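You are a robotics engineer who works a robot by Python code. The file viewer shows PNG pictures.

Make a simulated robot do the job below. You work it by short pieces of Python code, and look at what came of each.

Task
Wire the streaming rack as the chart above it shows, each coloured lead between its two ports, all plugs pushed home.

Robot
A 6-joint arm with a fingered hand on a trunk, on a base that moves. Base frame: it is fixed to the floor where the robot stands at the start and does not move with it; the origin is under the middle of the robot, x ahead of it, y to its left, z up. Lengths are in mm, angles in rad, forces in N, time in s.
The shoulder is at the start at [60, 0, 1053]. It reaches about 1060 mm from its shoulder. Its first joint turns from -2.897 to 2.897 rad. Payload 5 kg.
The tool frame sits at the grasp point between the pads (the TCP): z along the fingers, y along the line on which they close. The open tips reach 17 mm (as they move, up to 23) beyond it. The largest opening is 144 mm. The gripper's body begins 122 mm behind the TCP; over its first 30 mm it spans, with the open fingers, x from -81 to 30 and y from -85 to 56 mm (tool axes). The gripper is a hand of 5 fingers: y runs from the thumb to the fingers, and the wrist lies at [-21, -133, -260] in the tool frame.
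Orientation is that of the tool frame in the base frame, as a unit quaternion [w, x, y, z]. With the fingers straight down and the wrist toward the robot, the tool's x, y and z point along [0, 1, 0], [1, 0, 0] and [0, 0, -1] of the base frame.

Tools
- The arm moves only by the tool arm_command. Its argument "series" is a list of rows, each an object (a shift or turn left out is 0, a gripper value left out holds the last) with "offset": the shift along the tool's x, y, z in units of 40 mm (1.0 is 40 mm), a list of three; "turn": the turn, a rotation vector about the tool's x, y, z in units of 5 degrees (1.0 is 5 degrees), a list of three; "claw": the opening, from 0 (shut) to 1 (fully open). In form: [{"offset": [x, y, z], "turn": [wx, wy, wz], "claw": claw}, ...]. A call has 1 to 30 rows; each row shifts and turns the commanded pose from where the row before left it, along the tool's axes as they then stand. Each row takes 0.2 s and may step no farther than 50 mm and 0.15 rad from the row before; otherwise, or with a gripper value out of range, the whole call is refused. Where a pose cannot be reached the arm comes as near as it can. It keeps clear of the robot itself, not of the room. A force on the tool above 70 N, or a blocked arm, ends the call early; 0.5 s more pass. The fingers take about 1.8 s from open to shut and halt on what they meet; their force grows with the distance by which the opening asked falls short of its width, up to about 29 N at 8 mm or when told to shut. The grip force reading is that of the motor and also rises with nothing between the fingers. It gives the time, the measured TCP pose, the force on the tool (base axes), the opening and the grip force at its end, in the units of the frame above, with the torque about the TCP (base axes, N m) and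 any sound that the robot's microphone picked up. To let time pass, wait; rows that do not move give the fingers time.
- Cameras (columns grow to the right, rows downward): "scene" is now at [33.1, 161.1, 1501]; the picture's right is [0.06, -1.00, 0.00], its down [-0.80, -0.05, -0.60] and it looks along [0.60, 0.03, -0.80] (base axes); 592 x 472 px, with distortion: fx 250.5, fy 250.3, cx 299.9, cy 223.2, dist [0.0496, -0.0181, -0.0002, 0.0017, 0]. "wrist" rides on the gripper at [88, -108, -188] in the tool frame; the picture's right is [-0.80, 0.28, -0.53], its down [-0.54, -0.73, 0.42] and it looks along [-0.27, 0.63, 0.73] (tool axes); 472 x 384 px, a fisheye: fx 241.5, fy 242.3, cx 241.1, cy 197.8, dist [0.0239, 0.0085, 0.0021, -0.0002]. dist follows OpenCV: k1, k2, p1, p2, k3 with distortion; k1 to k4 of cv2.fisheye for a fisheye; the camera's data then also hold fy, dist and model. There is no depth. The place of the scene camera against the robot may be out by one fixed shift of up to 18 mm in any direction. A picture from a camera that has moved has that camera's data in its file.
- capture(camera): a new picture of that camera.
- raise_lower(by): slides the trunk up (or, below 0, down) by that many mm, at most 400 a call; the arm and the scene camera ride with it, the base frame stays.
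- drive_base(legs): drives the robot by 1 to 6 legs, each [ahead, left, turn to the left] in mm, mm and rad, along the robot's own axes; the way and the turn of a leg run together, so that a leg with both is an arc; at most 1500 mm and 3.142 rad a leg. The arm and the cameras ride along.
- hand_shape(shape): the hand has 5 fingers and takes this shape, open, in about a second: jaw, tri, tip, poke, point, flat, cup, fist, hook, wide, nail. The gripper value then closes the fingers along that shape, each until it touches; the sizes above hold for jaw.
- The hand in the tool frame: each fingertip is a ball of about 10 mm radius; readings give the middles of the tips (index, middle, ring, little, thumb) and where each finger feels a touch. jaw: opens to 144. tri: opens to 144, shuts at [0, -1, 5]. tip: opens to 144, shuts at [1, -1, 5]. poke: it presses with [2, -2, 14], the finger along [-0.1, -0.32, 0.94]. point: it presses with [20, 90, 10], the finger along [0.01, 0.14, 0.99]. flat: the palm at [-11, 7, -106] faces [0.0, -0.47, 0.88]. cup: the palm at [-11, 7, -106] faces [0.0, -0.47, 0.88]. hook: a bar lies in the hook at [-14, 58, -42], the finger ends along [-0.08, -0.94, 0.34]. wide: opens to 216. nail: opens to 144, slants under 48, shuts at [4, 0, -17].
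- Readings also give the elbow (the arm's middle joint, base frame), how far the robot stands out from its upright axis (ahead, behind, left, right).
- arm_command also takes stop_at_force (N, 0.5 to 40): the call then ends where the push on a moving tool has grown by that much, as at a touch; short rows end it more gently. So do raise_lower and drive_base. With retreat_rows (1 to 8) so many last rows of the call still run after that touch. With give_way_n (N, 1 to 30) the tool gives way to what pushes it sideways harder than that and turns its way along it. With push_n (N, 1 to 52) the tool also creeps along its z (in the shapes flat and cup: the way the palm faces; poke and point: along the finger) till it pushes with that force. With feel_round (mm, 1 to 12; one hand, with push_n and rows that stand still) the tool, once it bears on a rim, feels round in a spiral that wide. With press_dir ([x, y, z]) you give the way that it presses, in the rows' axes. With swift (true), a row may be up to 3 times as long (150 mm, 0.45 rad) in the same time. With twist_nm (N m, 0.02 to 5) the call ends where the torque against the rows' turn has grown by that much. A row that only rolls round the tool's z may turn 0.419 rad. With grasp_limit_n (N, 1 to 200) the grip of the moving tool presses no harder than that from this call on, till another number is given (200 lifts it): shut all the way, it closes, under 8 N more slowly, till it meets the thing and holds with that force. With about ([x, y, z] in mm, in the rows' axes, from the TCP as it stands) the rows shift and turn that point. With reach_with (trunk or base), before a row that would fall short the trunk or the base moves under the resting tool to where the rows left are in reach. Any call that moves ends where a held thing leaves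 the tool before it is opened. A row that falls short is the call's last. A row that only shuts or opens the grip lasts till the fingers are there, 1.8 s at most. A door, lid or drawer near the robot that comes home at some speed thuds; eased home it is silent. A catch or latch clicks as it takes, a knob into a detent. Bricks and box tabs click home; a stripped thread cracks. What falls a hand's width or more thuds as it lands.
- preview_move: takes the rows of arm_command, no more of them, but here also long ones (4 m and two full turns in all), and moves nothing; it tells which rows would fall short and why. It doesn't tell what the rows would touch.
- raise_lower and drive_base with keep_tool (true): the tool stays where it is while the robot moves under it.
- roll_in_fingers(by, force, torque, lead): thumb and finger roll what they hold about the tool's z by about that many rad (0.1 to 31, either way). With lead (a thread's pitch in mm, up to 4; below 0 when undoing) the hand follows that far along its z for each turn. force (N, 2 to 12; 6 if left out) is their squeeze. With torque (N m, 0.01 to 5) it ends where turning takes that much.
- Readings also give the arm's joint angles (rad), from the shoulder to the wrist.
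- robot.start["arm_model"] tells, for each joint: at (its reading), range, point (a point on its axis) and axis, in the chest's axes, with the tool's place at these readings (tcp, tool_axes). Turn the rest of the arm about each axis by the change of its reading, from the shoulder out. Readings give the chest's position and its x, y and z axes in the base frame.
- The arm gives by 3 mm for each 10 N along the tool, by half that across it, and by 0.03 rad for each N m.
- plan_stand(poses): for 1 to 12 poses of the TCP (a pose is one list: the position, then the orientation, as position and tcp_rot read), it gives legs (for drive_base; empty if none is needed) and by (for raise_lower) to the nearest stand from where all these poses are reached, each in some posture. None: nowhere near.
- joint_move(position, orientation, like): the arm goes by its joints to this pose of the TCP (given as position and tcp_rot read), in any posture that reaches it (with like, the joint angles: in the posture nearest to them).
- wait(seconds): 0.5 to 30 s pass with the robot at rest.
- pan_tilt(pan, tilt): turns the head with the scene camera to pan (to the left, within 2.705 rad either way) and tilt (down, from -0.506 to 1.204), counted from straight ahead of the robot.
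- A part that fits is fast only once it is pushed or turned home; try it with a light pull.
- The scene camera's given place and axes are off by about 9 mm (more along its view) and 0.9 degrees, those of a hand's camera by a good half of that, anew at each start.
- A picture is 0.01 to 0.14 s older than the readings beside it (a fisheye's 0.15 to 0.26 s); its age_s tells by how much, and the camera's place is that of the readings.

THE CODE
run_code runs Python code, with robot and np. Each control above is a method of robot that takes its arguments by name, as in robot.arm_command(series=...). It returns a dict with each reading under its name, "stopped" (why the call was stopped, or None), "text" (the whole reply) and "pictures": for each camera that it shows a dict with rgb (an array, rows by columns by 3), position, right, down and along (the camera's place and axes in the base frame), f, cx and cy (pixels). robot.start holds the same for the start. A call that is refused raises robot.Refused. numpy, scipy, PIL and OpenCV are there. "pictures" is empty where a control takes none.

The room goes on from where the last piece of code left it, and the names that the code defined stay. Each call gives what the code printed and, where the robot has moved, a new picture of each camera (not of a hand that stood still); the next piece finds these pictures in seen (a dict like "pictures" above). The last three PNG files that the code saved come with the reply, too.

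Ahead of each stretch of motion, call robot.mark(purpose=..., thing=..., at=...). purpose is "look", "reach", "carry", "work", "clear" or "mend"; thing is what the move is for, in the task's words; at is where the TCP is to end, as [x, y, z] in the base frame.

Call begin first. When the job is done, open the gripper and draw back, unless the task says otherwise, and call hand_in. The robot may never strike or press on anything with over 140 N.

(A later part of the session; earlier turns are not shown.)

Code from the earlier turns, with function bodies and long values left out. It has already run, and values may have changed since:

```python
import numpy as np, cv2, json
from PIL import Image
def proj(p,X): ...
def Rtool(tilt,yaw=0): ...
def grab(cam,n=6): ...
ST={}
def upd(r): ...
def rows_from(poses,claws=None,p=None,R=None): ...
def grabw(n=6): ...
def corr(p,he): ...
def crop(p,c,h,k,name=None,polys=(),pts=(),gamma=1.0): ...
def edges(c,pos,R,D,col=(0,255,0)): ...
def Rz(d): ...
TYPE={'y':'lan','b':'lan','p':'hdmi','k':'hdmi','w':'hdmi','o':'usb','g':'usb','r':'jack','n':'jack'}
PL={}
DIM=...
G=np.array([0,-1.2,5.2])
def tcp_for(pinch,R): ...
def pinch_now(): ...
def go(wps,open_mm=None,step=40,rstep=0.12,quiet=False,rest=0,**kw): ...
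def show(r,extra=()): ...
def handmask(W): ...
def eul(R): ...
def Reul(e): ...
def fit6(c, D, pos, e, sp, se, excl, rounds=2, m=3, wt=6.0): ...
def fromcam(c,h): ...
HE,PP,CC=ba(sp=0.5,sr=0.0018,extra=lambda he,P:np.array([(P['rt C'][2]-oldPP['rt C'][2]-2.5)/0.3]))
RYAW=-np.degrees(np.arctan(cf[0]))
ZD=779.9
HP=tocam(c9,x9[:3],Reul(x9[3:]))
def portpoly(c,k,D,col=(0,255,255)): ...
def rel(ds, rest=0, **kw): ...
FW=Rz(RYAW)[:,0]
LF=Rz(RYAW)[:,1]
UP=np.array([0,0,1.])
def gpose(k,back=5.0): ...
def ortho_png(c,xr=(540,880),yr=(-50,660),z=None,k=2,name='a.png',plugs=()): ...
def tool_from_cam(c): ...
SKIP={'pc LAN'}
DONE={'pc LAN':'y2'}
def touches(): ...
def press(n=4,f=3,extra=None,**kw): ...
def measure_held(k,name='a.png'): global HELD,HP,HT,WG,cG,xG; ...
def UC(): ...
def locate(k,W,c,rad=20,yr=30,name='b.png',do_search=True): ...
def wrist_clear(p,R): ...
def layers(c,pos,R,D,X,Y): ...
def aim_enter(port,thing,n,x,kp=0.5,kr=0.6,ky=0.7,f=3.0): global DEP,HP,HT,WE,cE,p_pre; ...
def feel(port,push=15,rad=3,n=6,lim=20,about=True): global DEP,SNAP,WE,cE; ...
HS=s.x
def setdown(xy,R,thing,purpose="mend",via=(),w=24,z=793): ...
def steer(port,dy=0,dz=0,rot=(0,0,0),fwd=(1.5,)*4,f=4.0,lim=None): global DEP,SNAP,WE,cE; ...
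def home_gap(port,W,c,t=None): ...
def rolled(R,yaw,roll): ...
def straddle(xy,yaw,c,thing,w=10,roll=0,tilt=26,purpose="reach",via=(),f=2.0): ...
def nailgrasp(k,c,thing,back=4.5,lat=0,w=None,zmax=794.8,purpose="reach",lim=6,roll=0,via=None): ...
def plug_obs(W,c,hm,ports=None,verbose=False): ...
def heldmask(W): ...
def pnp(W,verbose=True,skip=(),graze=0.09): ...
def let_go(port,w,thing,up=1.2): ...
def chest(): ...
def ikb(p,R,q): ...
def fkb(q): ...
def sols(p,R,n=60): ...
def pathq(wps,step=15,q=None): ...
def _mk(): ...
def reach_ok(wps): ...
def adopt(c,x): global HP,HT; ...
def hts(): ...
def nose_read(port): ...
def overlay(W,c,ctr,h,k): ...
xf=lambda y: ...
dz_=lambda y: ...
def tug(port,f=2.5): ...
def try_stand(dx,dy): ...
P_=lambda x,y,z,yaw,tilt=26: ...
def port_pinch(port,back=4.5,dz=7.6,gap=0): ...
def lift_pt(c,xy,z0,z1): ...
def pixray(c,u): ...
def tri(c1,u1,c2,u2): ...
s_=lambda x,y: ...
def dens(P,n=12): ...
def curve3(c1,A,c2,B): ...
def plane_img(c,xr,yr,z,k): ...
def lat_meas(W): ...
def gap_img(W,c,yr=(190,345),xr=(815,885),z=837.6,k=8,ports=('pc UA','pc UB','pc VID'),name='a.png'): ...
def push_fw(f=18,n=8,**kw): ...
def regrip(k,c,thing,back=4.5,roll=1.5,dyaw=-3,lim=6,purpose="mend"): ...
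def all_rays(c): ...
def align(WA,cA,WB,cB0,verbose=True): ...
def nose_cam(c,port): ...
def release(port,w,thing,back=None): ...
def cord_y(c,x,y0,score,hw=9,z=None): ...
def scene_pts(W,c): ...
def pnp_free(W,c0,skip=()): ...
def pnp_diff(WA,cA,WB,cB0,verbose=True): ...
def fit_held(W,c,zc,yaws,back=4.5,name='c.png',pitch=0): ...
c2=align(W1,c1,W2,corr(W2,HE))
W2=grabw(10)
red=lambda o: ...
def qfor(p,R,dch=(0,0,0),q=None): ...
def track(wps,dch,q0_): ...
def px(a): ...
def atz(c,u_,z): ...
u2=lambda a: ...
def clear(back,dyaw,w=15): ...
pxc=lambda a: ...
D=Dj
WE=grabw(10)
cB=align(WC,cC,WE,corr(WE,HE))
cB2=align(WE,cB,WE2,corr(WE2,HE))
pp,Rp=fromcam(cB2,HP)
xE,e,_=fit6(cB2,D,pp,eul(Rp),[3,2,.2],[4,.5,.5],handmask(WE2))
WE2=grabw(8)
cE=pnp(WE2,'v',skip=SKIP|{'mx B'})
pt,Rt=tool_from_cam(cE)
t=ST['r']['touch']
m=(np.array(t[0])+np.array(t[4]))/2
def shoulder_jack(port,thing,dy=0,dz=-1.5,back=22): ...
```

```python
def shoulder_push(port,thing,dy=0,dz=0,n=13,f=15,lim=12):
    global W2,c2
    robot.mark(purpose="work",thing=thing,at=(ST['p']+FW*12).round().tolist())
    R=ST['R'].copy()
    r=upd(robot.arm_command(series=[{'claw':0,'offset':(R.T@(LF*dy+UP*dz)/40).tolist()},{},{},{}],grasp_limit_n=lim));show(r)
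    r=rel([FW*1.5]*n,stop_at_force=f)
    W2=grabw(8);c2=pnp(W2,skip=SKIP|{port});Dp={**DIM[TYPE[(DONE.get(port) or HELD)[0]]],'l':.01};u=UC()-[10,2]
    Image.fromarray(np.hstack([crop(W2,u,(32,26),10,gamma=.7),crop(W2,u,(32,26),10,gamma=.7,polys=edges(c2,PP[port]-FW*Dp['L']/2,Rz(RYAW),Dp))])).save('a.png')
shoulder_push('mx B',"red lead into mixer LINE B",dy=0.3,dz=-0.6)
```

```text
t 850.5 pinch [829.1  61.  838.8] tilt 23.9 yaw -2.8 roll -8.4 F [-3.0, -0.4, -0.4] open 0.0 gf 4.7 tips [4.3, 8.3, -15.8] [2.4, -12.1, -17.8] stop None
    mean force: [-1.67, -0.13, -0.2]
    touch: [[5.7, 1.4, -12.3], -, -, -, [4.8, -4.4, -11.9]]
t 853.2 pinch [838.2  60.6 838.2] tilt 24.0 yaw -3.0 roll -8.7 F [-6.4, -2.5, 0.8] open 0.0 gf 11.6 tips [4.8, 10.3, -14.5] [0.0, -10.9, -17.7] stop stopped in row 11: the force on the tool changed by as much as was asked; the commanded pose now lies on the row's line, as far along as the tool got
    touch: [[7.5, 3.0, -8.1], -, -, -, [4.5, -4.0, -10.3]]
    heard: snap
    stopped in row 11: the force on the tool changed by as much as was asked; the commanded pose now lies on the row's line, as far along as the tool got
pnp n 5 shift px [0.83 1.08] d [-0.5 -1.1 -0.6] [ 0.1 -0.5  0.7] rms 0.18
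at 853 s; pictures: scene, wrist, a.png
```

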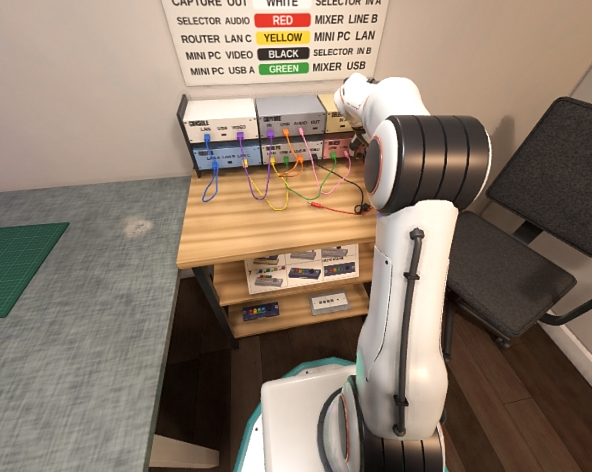

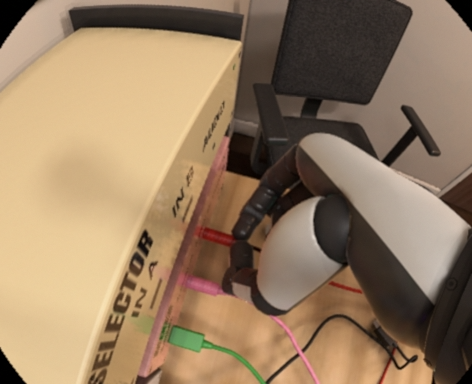

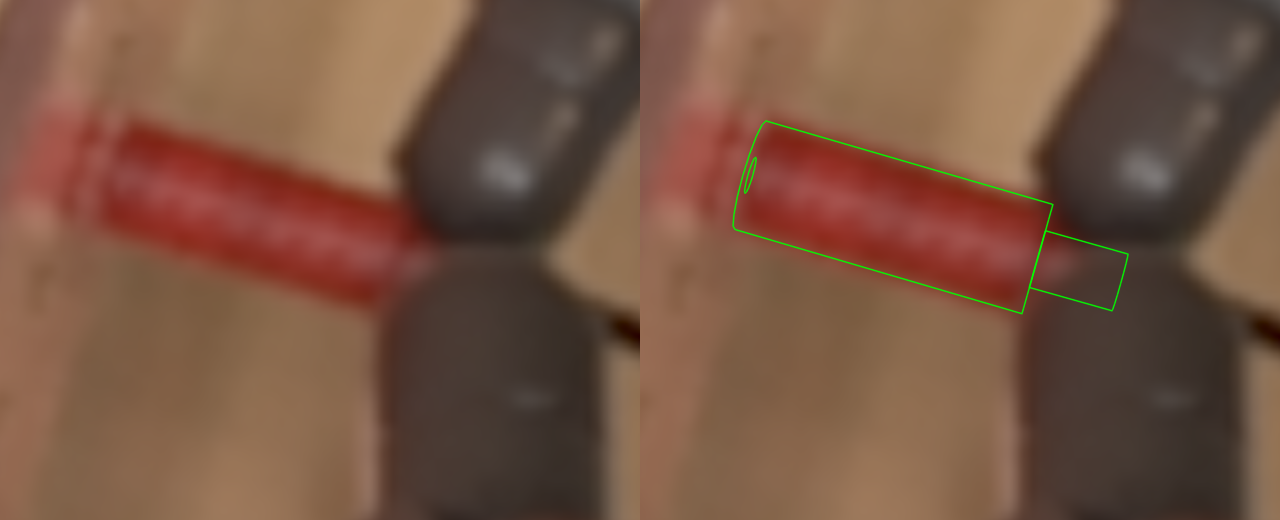

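```python
W2=grabw(12);uu=proj(c2,np.array([PP['mx B']]))[0];im0=crop(W2,uu,(12,10),26,gamma=.7)
r=rel([FW*1.2]*6,stop_at_force=11)
W3=grabw(12);c3=pnp(W3,skip=SKIP|{'mx B'});uu=proj(c3,np.array([PP['mx B']]))[0]
Image.fromarray(np.hstack([im0,crop(W3,uu,(12,10),26,gamma=.7)])).save('a.png')
```

```text
t 854.8 pinch [838.1  60.6 838.2] tilt 24.1 yaw -3.0 roll -8.7 F [-7.4, -1.7, 0.3] open 0.0 gf 12.0 tips [4.8, 10.3, -14.5] [0.9, -11.4, -18.9] stop stopped in row 6: the force on the tool changed by as much as was asked; the commanded pose now lies on the row's line, as far along as the tool got
    touch: [[7.7, 3.0, -7.9], -, -, -, [4.8, -4.0, -9.8]]
    stopped in row 6: the force on the tool changed by as much as was asked; the commanded pose now lies on the row's line, as far along as the tool got
pnp n 5 shift px [0.97 1.34] d [-0.5 -1.2 -0.7] [ 0.5 -0.4  0.3] rms 0.12
at 855 s; pictures: scene, wrist, a.png
```

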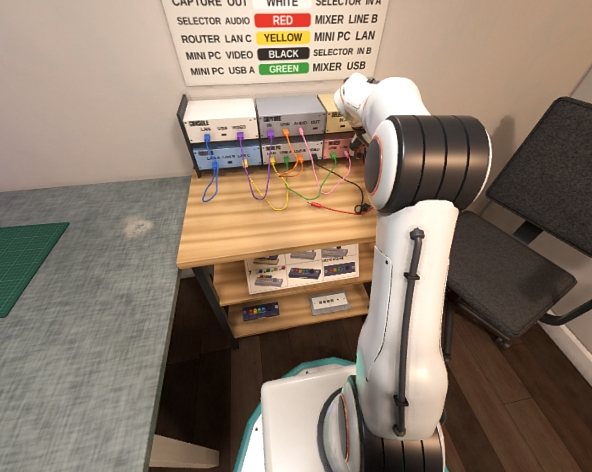

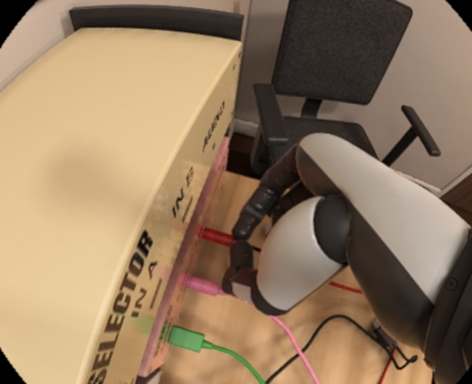

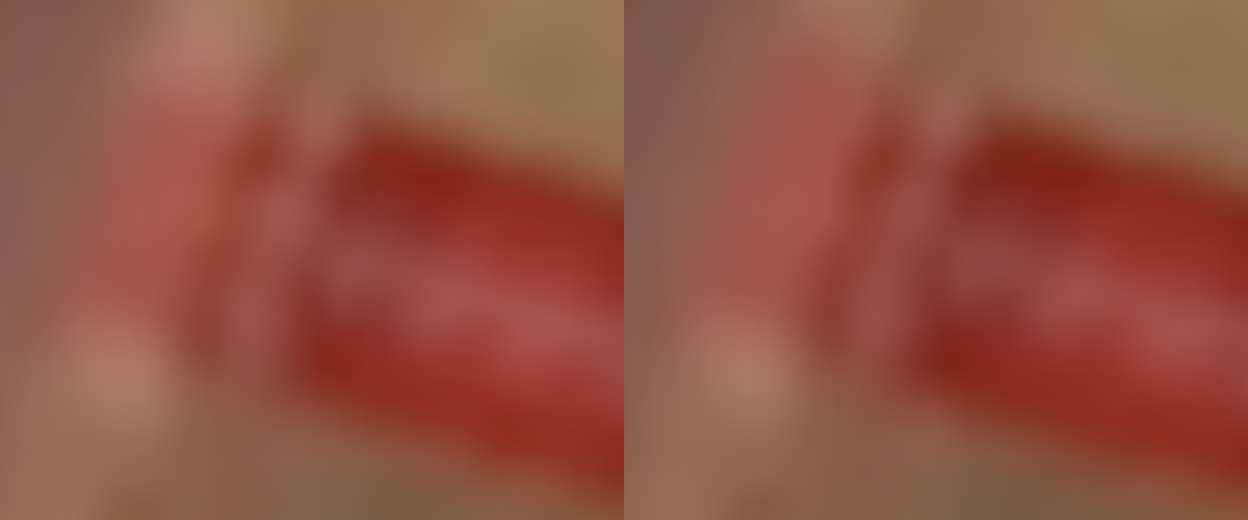

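```python
wps=release('mx B',14,"red lead")
wps+=[P_(790,70,890,0),P_(715,120,905,15),P_(665,170,895,30)]
if reach_ok(wps):
    robot.mark(purpose="reach",thing="red lead",at=wps[-1][0].round().tolist())
    go(wps,step=28,rest=3,grasp_limit_n=10)
W=grabw(8);c=pnp(W,skip=SKIP);crop(W,(236,192),(236,192),2.4,'b.png')
S=grab('scene',8);crop(S,(350,205),(75,50),8,'c.png')
```

```text
t 856.5 pinch [837.1  62.1 839.4] tilt 23.9 yaw -2.7 roll -8.5 F [-0.8, -0.2, 0.5] open 14.5 gf 0.1 tips [3.7, 17.9, -16.0] [3.5, -18.9, -17.5] stop None
    mean force: [-0.03, -0.17, 0.03]
ik err 0.0 margins [2.68 1.22 0.42 1.8  1.74 1.32] end [ 0.15 -0.25  0.    2.14 -0.66  0.66  1.2 ]
t 859.2 pinch [663.7 168.2 894.7] tilt 26.2 yaw 30.1 roll -0.0 F [-0.5, 0.4, 0.1] open 14.5 gf 0.1 tips [3.7, 17.9, -16.0] [3.5, -18.9, -17.5] stop None
    mean force: [-0.27, 0.2, -0.18]
pnp n 14 shift px [1.17 0.51] d [-0.3 -0.9 -0.5] [-1.1 -3.9 -0. ] rms 0.08
at 859 s; pictures: scene, wrist, b.png, c.png
```

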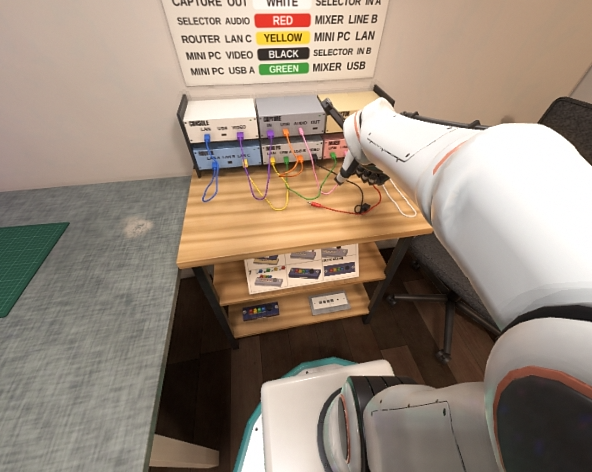

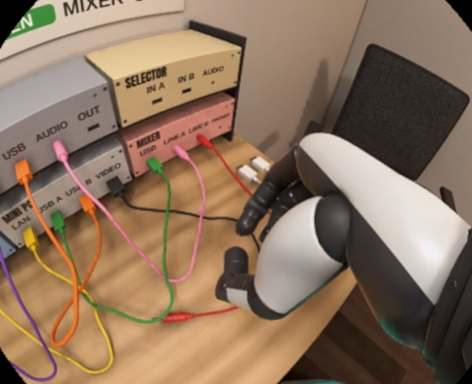

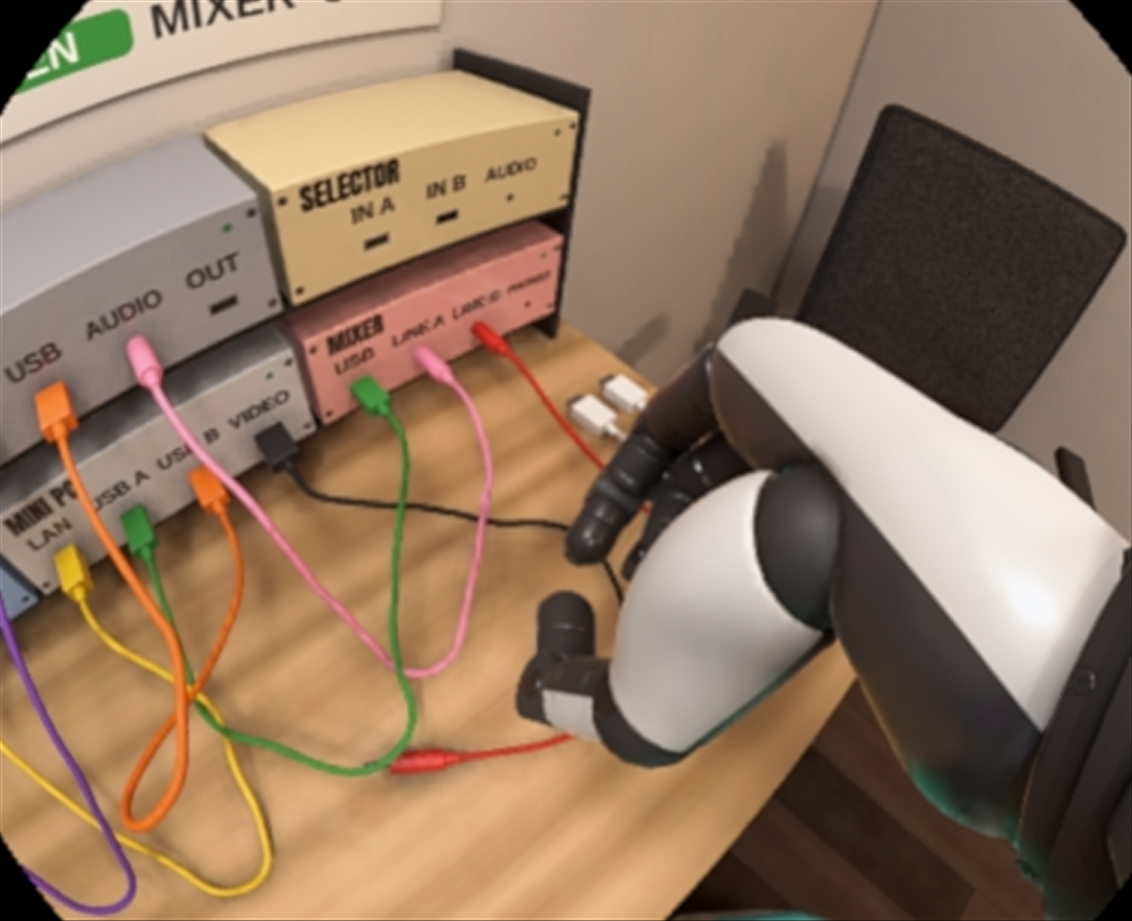

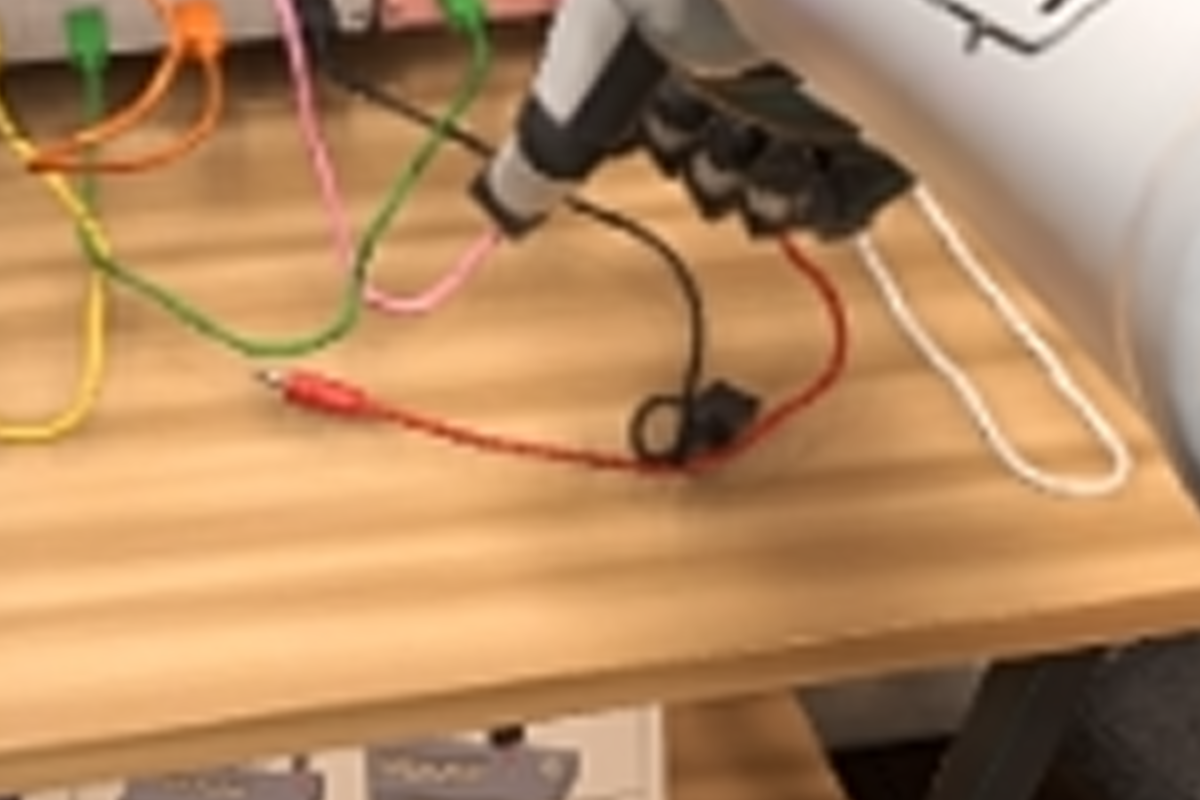

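```python
cS=corr(S,HS)
n_=atz(c,np.array((392,764))/2.4,ZD+5.3);b_=atz(c,np.array((447,759))/2.4,ZD+5.3)
PL['r2']={'pos':(n_+b_)/2,'yaw':np.degrees(np.arctan2(*(n_-b_)[[1,0]]))};print(PL['r2'])
locate('r2',W,c,rad=6,yr=10)
for uw,us in (((352,772),(255,347)),((398,750),(318,340)),((412,715),(348,318))): print(tri(c,np.array(uw)/2.4,cS,(275+us[0]/8,155+us[1]/8)))
ortho_png(c,(560,800),(120,400),z=ZD+4,k=3.6,name='a.png')
```

```text
{'pos': array([670.66452413, 255.67146325, 785.2       ]), 'yaw': np.float64(58.22938071791425)}
search r2 score 0.80 [670.7 255.7  60.2]
r2 [671.6 256.8 785.2  58.8] moved [ 0.9  1.2 -0.  -1.4] rms 8.1
(array([681., 284., 803.]), np.float64(4.0))
(array([676., 260., 807.]), np.float64(2.0))
(array([687., 245., 807.]), np.float64(0.1))
at 859 s; pictures: b.png, a.png
```

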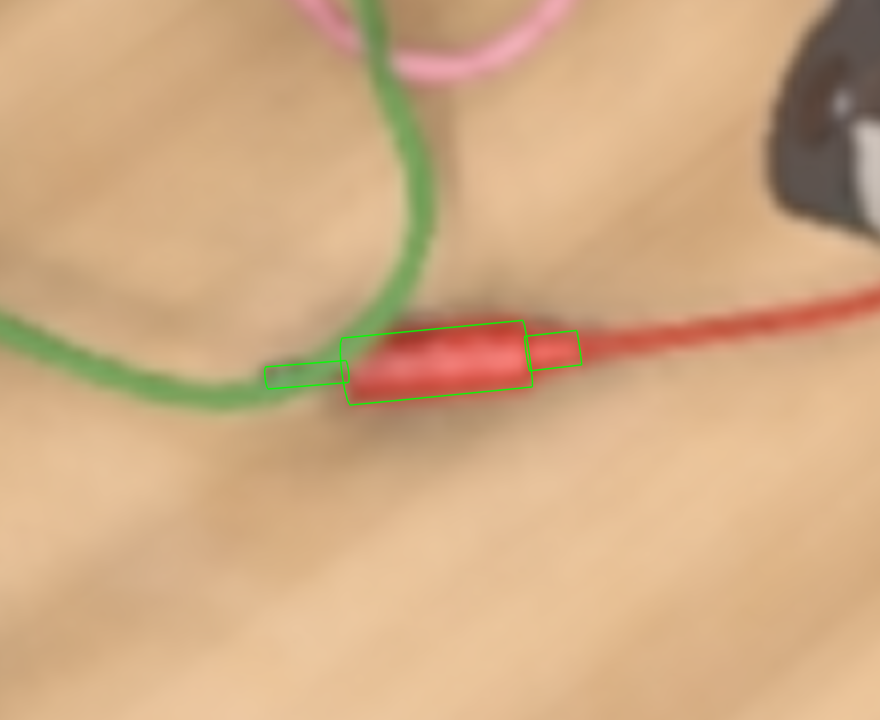

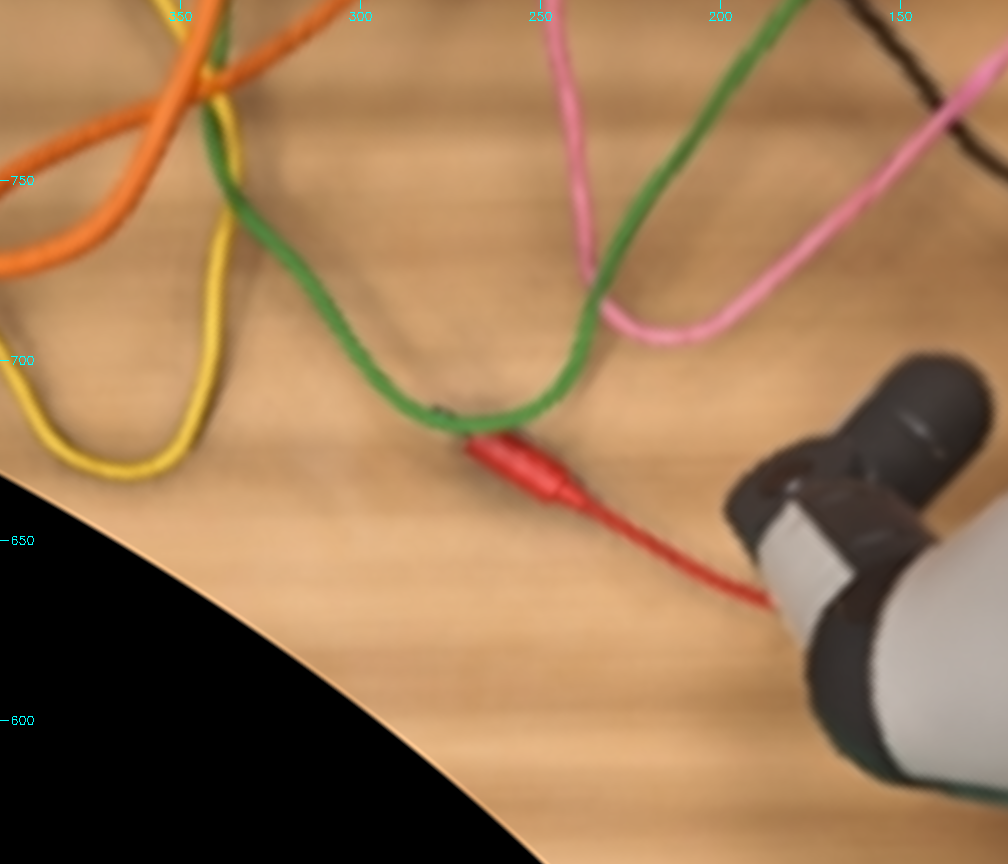

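```python
g,R=gpose('r2',5.5);Q=Rz(PL['r2']['yaw'])
wps=[P_(650,200,862,48),(tcp_for(g+Q@[-27,0,30],R),R)]
if reach_ok(wps+[(tcp_for(g,R),R)]):
    robot.mark(purpose="reach",thing="red lead",at=wps[-1][0].round().tolist())
    go(wps,open_mm=16,step=20,rstep=.1,rest=3)
    WH=grabw(6);cH=pnp(WH,skip=SKIP);locate('r2',WH,cH,rad=5,yr=8)
    crop(WH,(236,240),(130,110),4,'a.png',gamma=.8)
```

```text
ik err 0.0 margins [2.61 1.2  0.27 2.34 2.28 1.95] end [ 0.18 -0.12  0.    2.29  0.43  0.27  0.01]
t 861.3 pinch [656.2 229.4 821.5] tilt 25.9 yaw 58.5 roll -0.2 F [-0.8, 0.2, 1.0] open 15.5 gf 0.1 tips [4.4, 19.1, -16.3] [2.8, -20.4, -16.1] stop None
    mean force: [-0.18, 0.03, -0.13]
pnp n 17 shift px [ 0.82 -0.12] d [-0.9 -0.6  0.2] [-0.2 -0.6 -2.1] rms 0.04
search r2 score 0.77 [671.6 256.8  58.8]
r2 [671.7 255.8 785.2  58.1] moved [ 0.1 -1.1 -0.  -0.7] rms 7.5
at 861 s; pictures: scene, wrist, b.png, a.png
```

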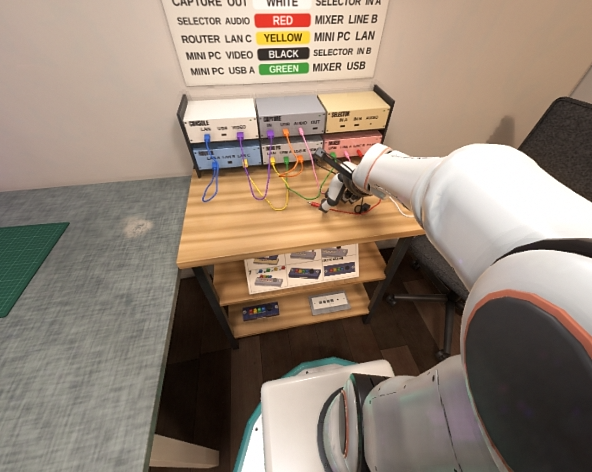

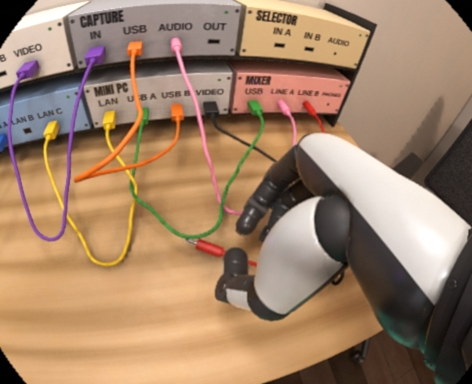

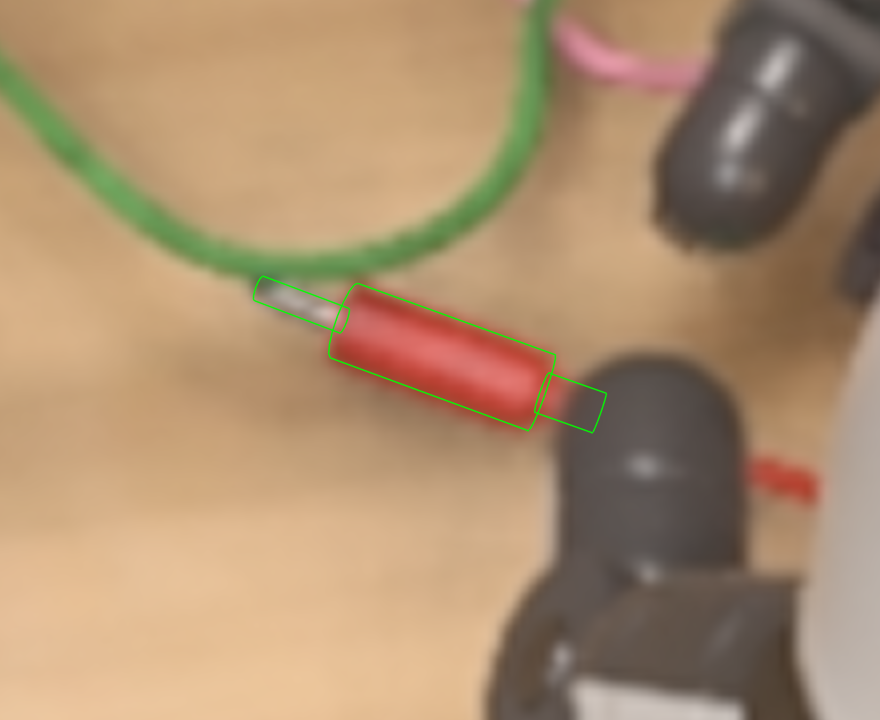

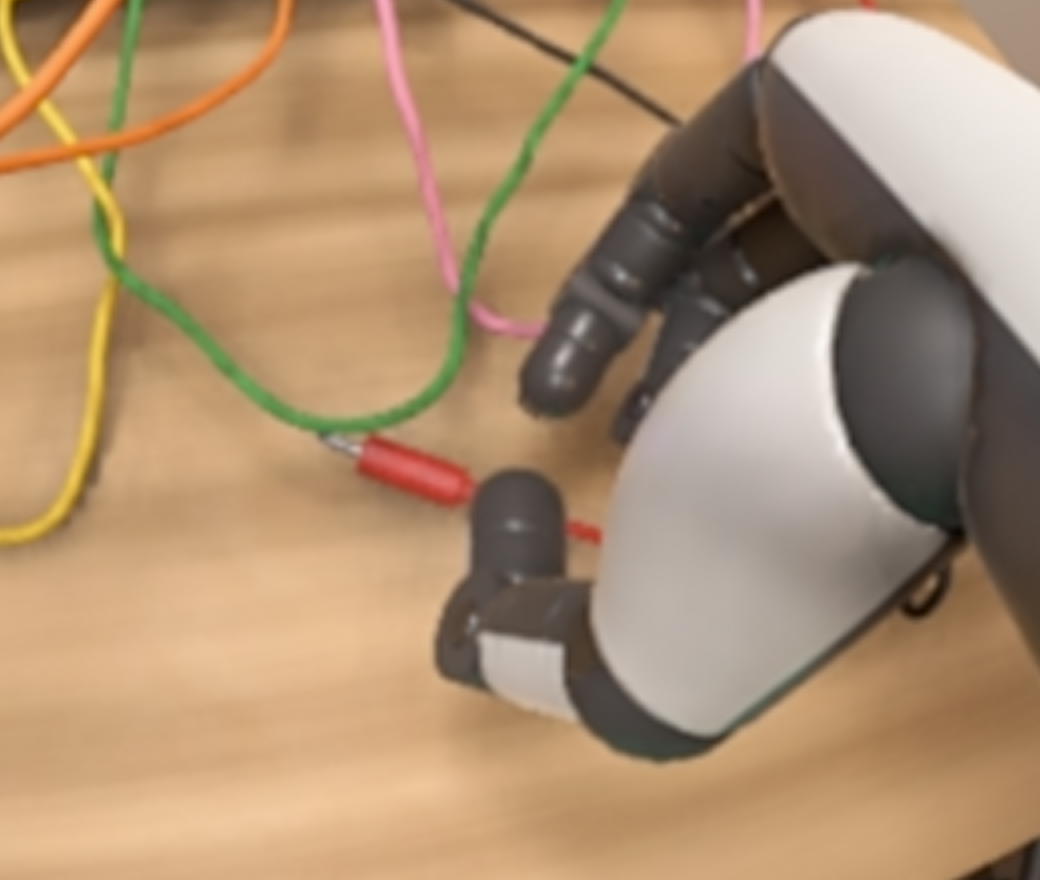

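```python
g,_=gpose('r2',5.5);yw=PL['r2']['yaw'];Q=Rz(yw);R=rolled(Rtool(26,yw-2),yw-2,1.0)
ST['p'],ST['R']=tool_from_cam(cH)
poses=[(tcp_for(g+Q@[f_,0,z_],R),R) for f_,z_ in ((-22,24),(-16,18),(-10,12.5),(-5,8),(-1.5,5),(0,2.5),(0,0.5),(0,-1.5),(0,-3.5),(0,-5.5))]
robot.mark(purpose="reach",thing="red lead",at=tcp_for(g,R).round().tolist())
r=upd(robot.arm_command(series=rows_from(poses),stop_at_force=2.8));show(r);touches()
W=grabw(3);crop(W,UC(),(50,42),9,'a.png',gamma=.7)
```

```text
t 864.1 pinch [668.6 252.8 792. ] tilt 26.1 yaw 56.0 roll -0.8 F [0.8, 1.2, -0.1] open 16.1 gf 0.0 tips [4.4, 19.1, -16.3] [3.3, -20.0, -18.0] stop stopped in row 10: the force on the tool changed by as much as was asked; the commanded pose now lies on the row's line, as far along as the tool got
    stopped in row 10: the force on the tool changed by as much as was asked; the commanded pose now lies on the row's line, as far along as the tool got
at 864 s; pictures: scene, wrist, a.png
```

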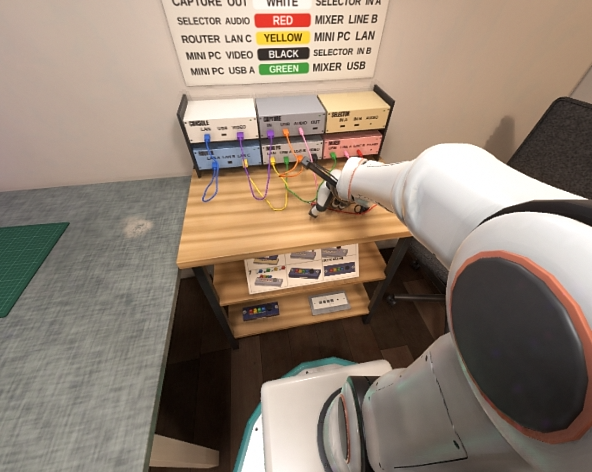

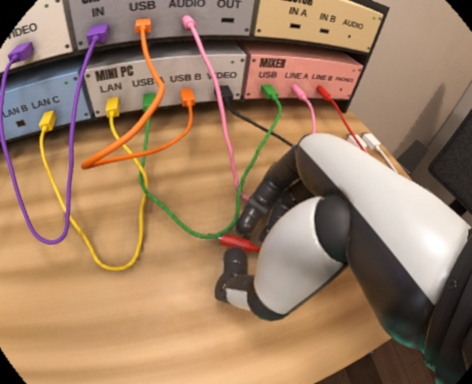

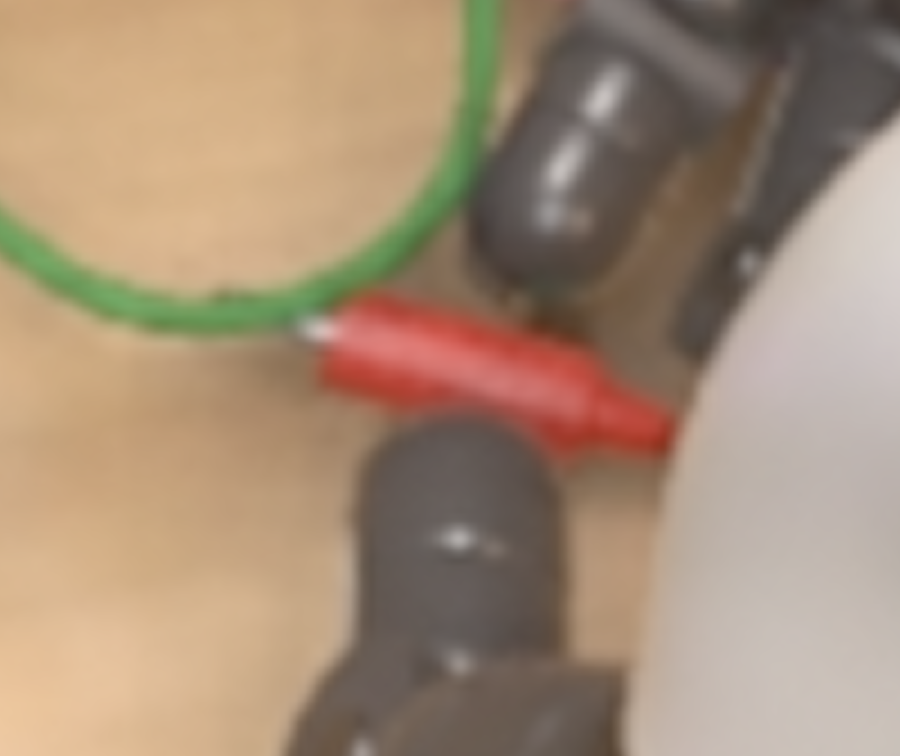

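```python
r=press(6,f=3.5,extra={'claw':0.0},grasp_limit_n=7.5);touches();measure_held('r2',name='c.png');print(hts())
print(reach_ok([P_(650,225,800,55),P_(615,195,850,45),P_(600,140,900,25),P_(640,80,935,5),P_(760,40,938,-3),P_(825,38,934,-3)]))
r=ST['r'];ch=np.array(r['chest position']);A=np.array(r['chest axes']).T
o=track([(ST['p'],ST['R']),P_(650,225,800,55),P_(615,195,850,45),P_(600,140,900,25),P_(640,80,935,5),P_(760,40,938,-3)],(0,0,0),r['joint angles']);print(abs(o[:,5]).min().round(2),o[:,3].max().round(2),abs(np.diff(o[:,4])).max().round(2))
```

```text
t 866.6 pinch [668.9 253.1 791.6] tilt 26.0 yaw 56.0 roll -0.7 F [-1.1, 0.5, 3.6] open 4.6 gf 5.0 tips [5.4, 12.1, -16.5] [3.2, -13.2, -18.1] stop None
    mean force: [-0.53, 0.14, 3.82]
    torque: [-0.03, -0.01, -0.01]
    touch: [[2.9, 4.9, -12.7], -, -, -, [1.9, -6.3, -12.1]]
   index [674.2 251.8 787.3]
   thumb [664.6 257.6 786.5]
pnp n 15 shift px [-0.2   0.34] d [ 0.2 -0.7  0.1] [-0.2  0.5 -0.5] rms 0.06
held [670.9 256.2 785.2  61.   -0.    0. ] rms 12.9 in tool [ 4.3 -0.3 -8.9] yaw vs hand 4.9
[np.float64(12.7), np.float64(11.7)]
ik err 0.0 margins [2.61 1.05 0.22 1.82 1.65 1.43] end [ 0.17  0.36  0.    1.35 -1.04  1.21  1.52]
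True
0.29 2.35 0.15
at 867 s; pictures: scene, wrist, c.png
```

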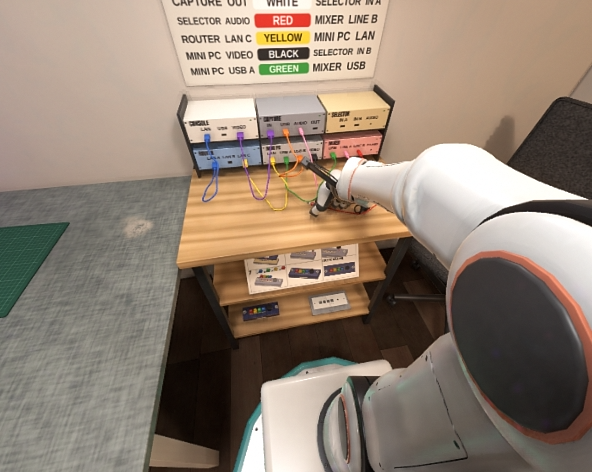

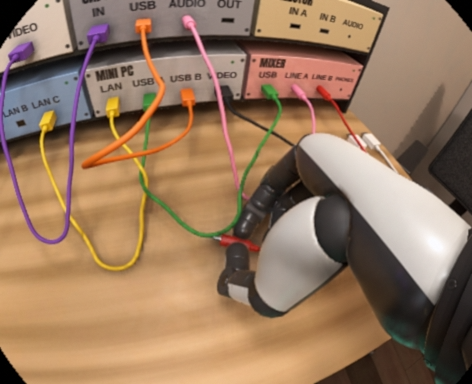

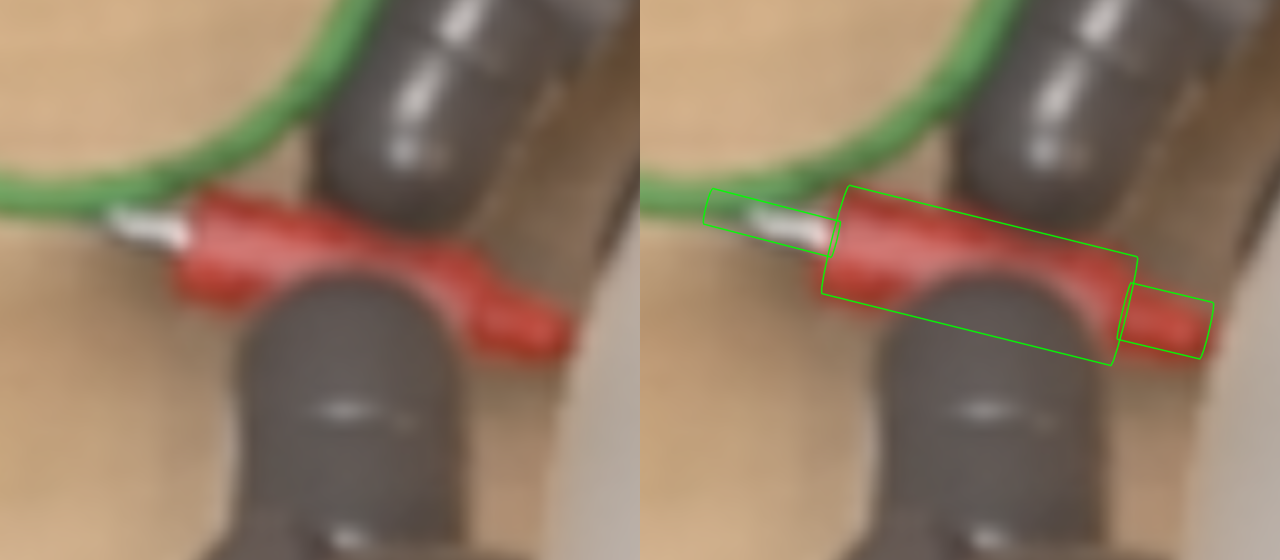

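```python
R=ST['R'].copy()
wps=[(tcp_for([666,249,796],R),R),(tcp_for([652,230,803],R),R),P_(625,212,835,50),P_(595,185,868,42),P_(585,135,900,25)]
if reach_ok(wps):
    robot.mark(purpose="carry",thing="red lead",at=wps[-1][0].round().tolist())
    go(wps[:2],step=8,quiet=False);print(hts())
    if ST['r']['grasp_force']>4.5:
        go(wps[2:],step=16,rstep=.08,rest=2);print(hts())
W=grabw(5);c=pnp(W,skip=SKIP);crop(W,(236,240),(200,144),3,'b.png')
S=grab('scene',8);crop(S,(355,205),(75,55),8,'c.png')
```

```text
ik err 0.0 margins [2.59 1.01 0.21 2.25 2.15 1.89] end [ 0.26 -0.46  0.    2.3  -0.61  0.71  1.11]
["would fall short: row 5, 6 (row 5: the arm would meet the robot's body; short by 16.0 mm and 0.07 rad; the last pose is in reach with the trunk moved by 50.0 mm; with reach_with the robot looks for a place from which the rows are in reach)"]
pnp n 15 shift px [-0.2   0.33] d [ 0.2 -0.6  0. ] [-0.3  0.4 -0.5] rms 0.06
at 867 s; pictures: scene, wrist, b.png, c.png
```

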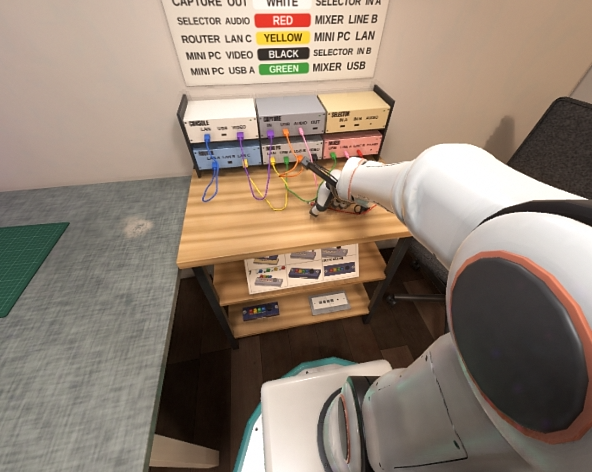

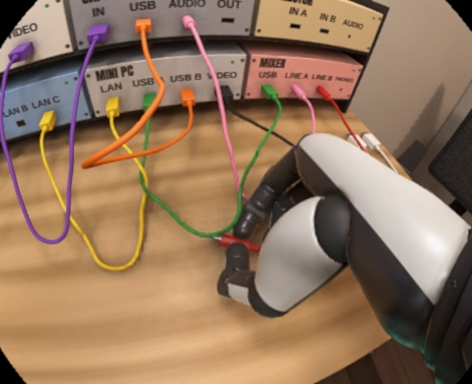

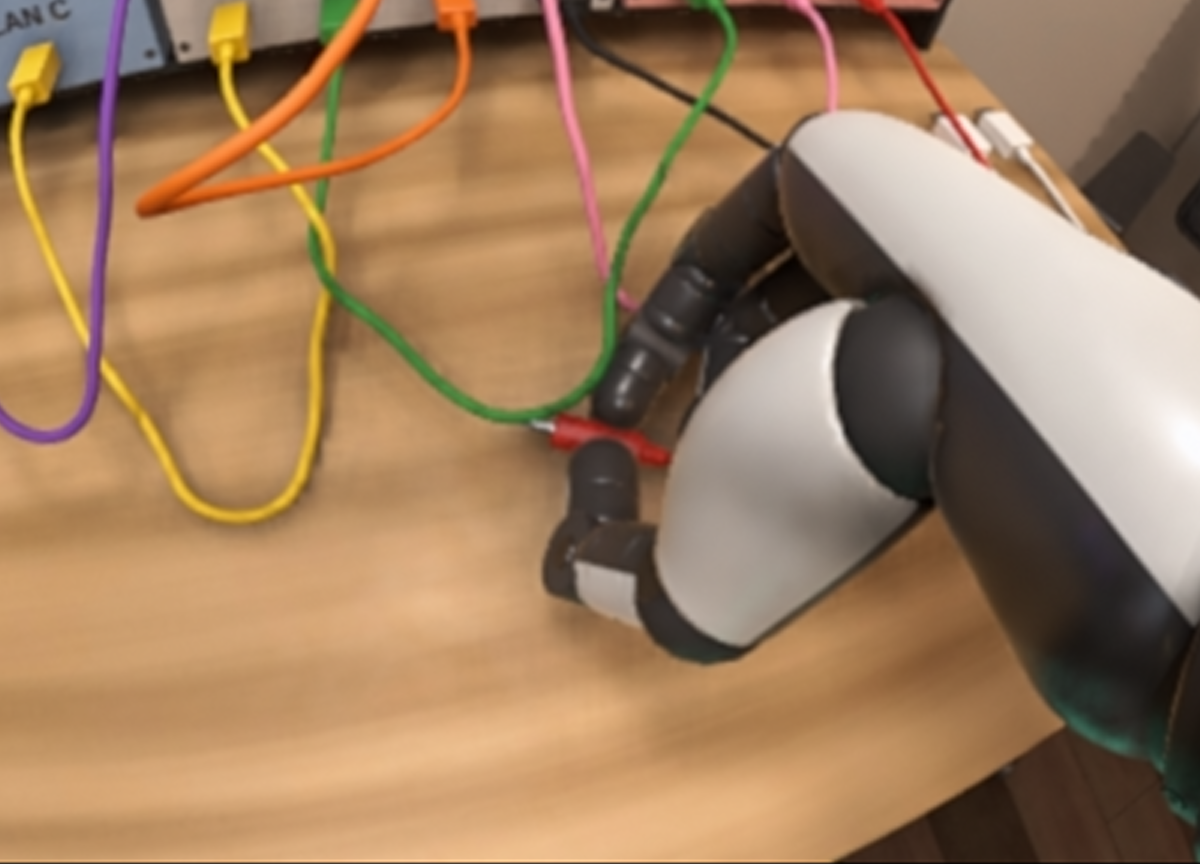

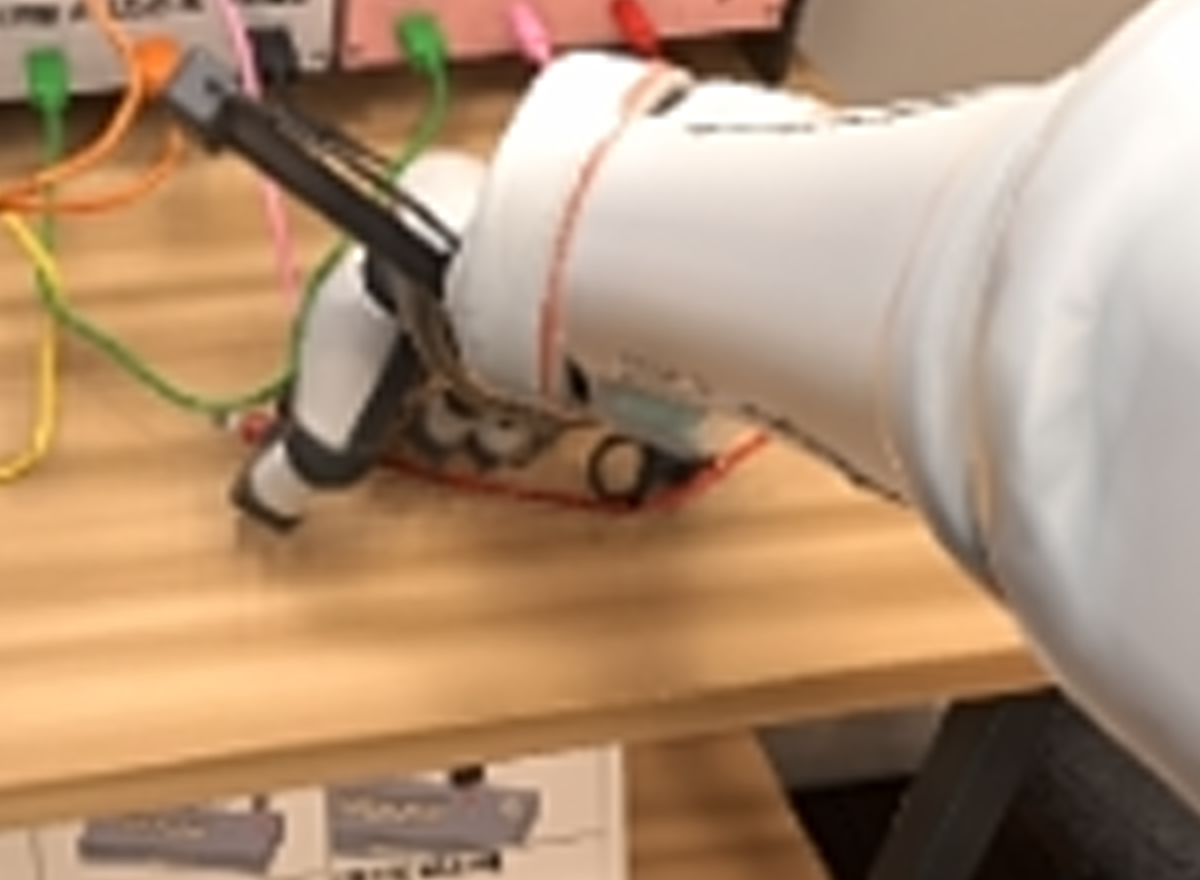

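```python
R=ST['R'].copy()
wps=[(tcp_for([666,249,796],R),R),(tcp_for([652,230,803],R),R),P_(632,212,828,50),P_(615,190,855,42),P_(602,138,898,22)]
if reach_ok(wps):
    robot.mark(purpose="carry",thing="red lead",at=wps[-1][0].round().tolist())
    go(wps[:2],step=8,quiet=False);print(hts())
    if ST['r']['grasp_force']>4.5:
        go(wps[2:],step=16,rstep=.08,rest=2);print(hts())
W=grabw(5);c=pnp(W,skip=SKIP);crop(W,(236,240),(200,144),3,'b.png')
S=grab('scene',8);crop(S,(355,205),(75,55),8,'c.png')
```

```text
ik err 0.0 margins [2.62 1.06 0.22 2.13 2.12 1.73] end [ 0.21 -0.4   0.    2.26 -0.73  0.74  1.28]
t 868.1 pinch [651.2 230.  801.9] tilt 26.1 yaw 56.0 roll -0.8 F [-0.3, -0.4, -0.9] open 4.0 gf 4.8 tips [5.4, 12.1, -16.5] [3.2, -13.2, -18.1] stop None
    touch: [[3.4, 5.0, -12.6], -, -, -, [2.4, -6.4, -13.0]]
[np.float64(12.8), np.float64(12.7)]
t 871.5 pinch [601.1 136.1 897. ] tilt 26.0 yaw 22.0 roll 0.2 F [1.4, 0.4, 0.3] open 3.6 gf 4.2 tips [4.6, 12.3, -14.7] [3.2, -13.2, -18.1] stop None
    mean force: [-0.01, 0.06, -0.39]
    touch: [[3.2, 4.0, -11.4], -, -, -, [2.6, -6.5, -12.2]]
[np.float64(11.6), np.float64(12.1)]
pnp n 12 shift px [0.71 0.27] d [-0.1 -0.1 -0.8] [ 0.3 -1.3 -0.6] rms 0.07
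at 872 s; pictures: scene, wrist, b.png, c.png
```

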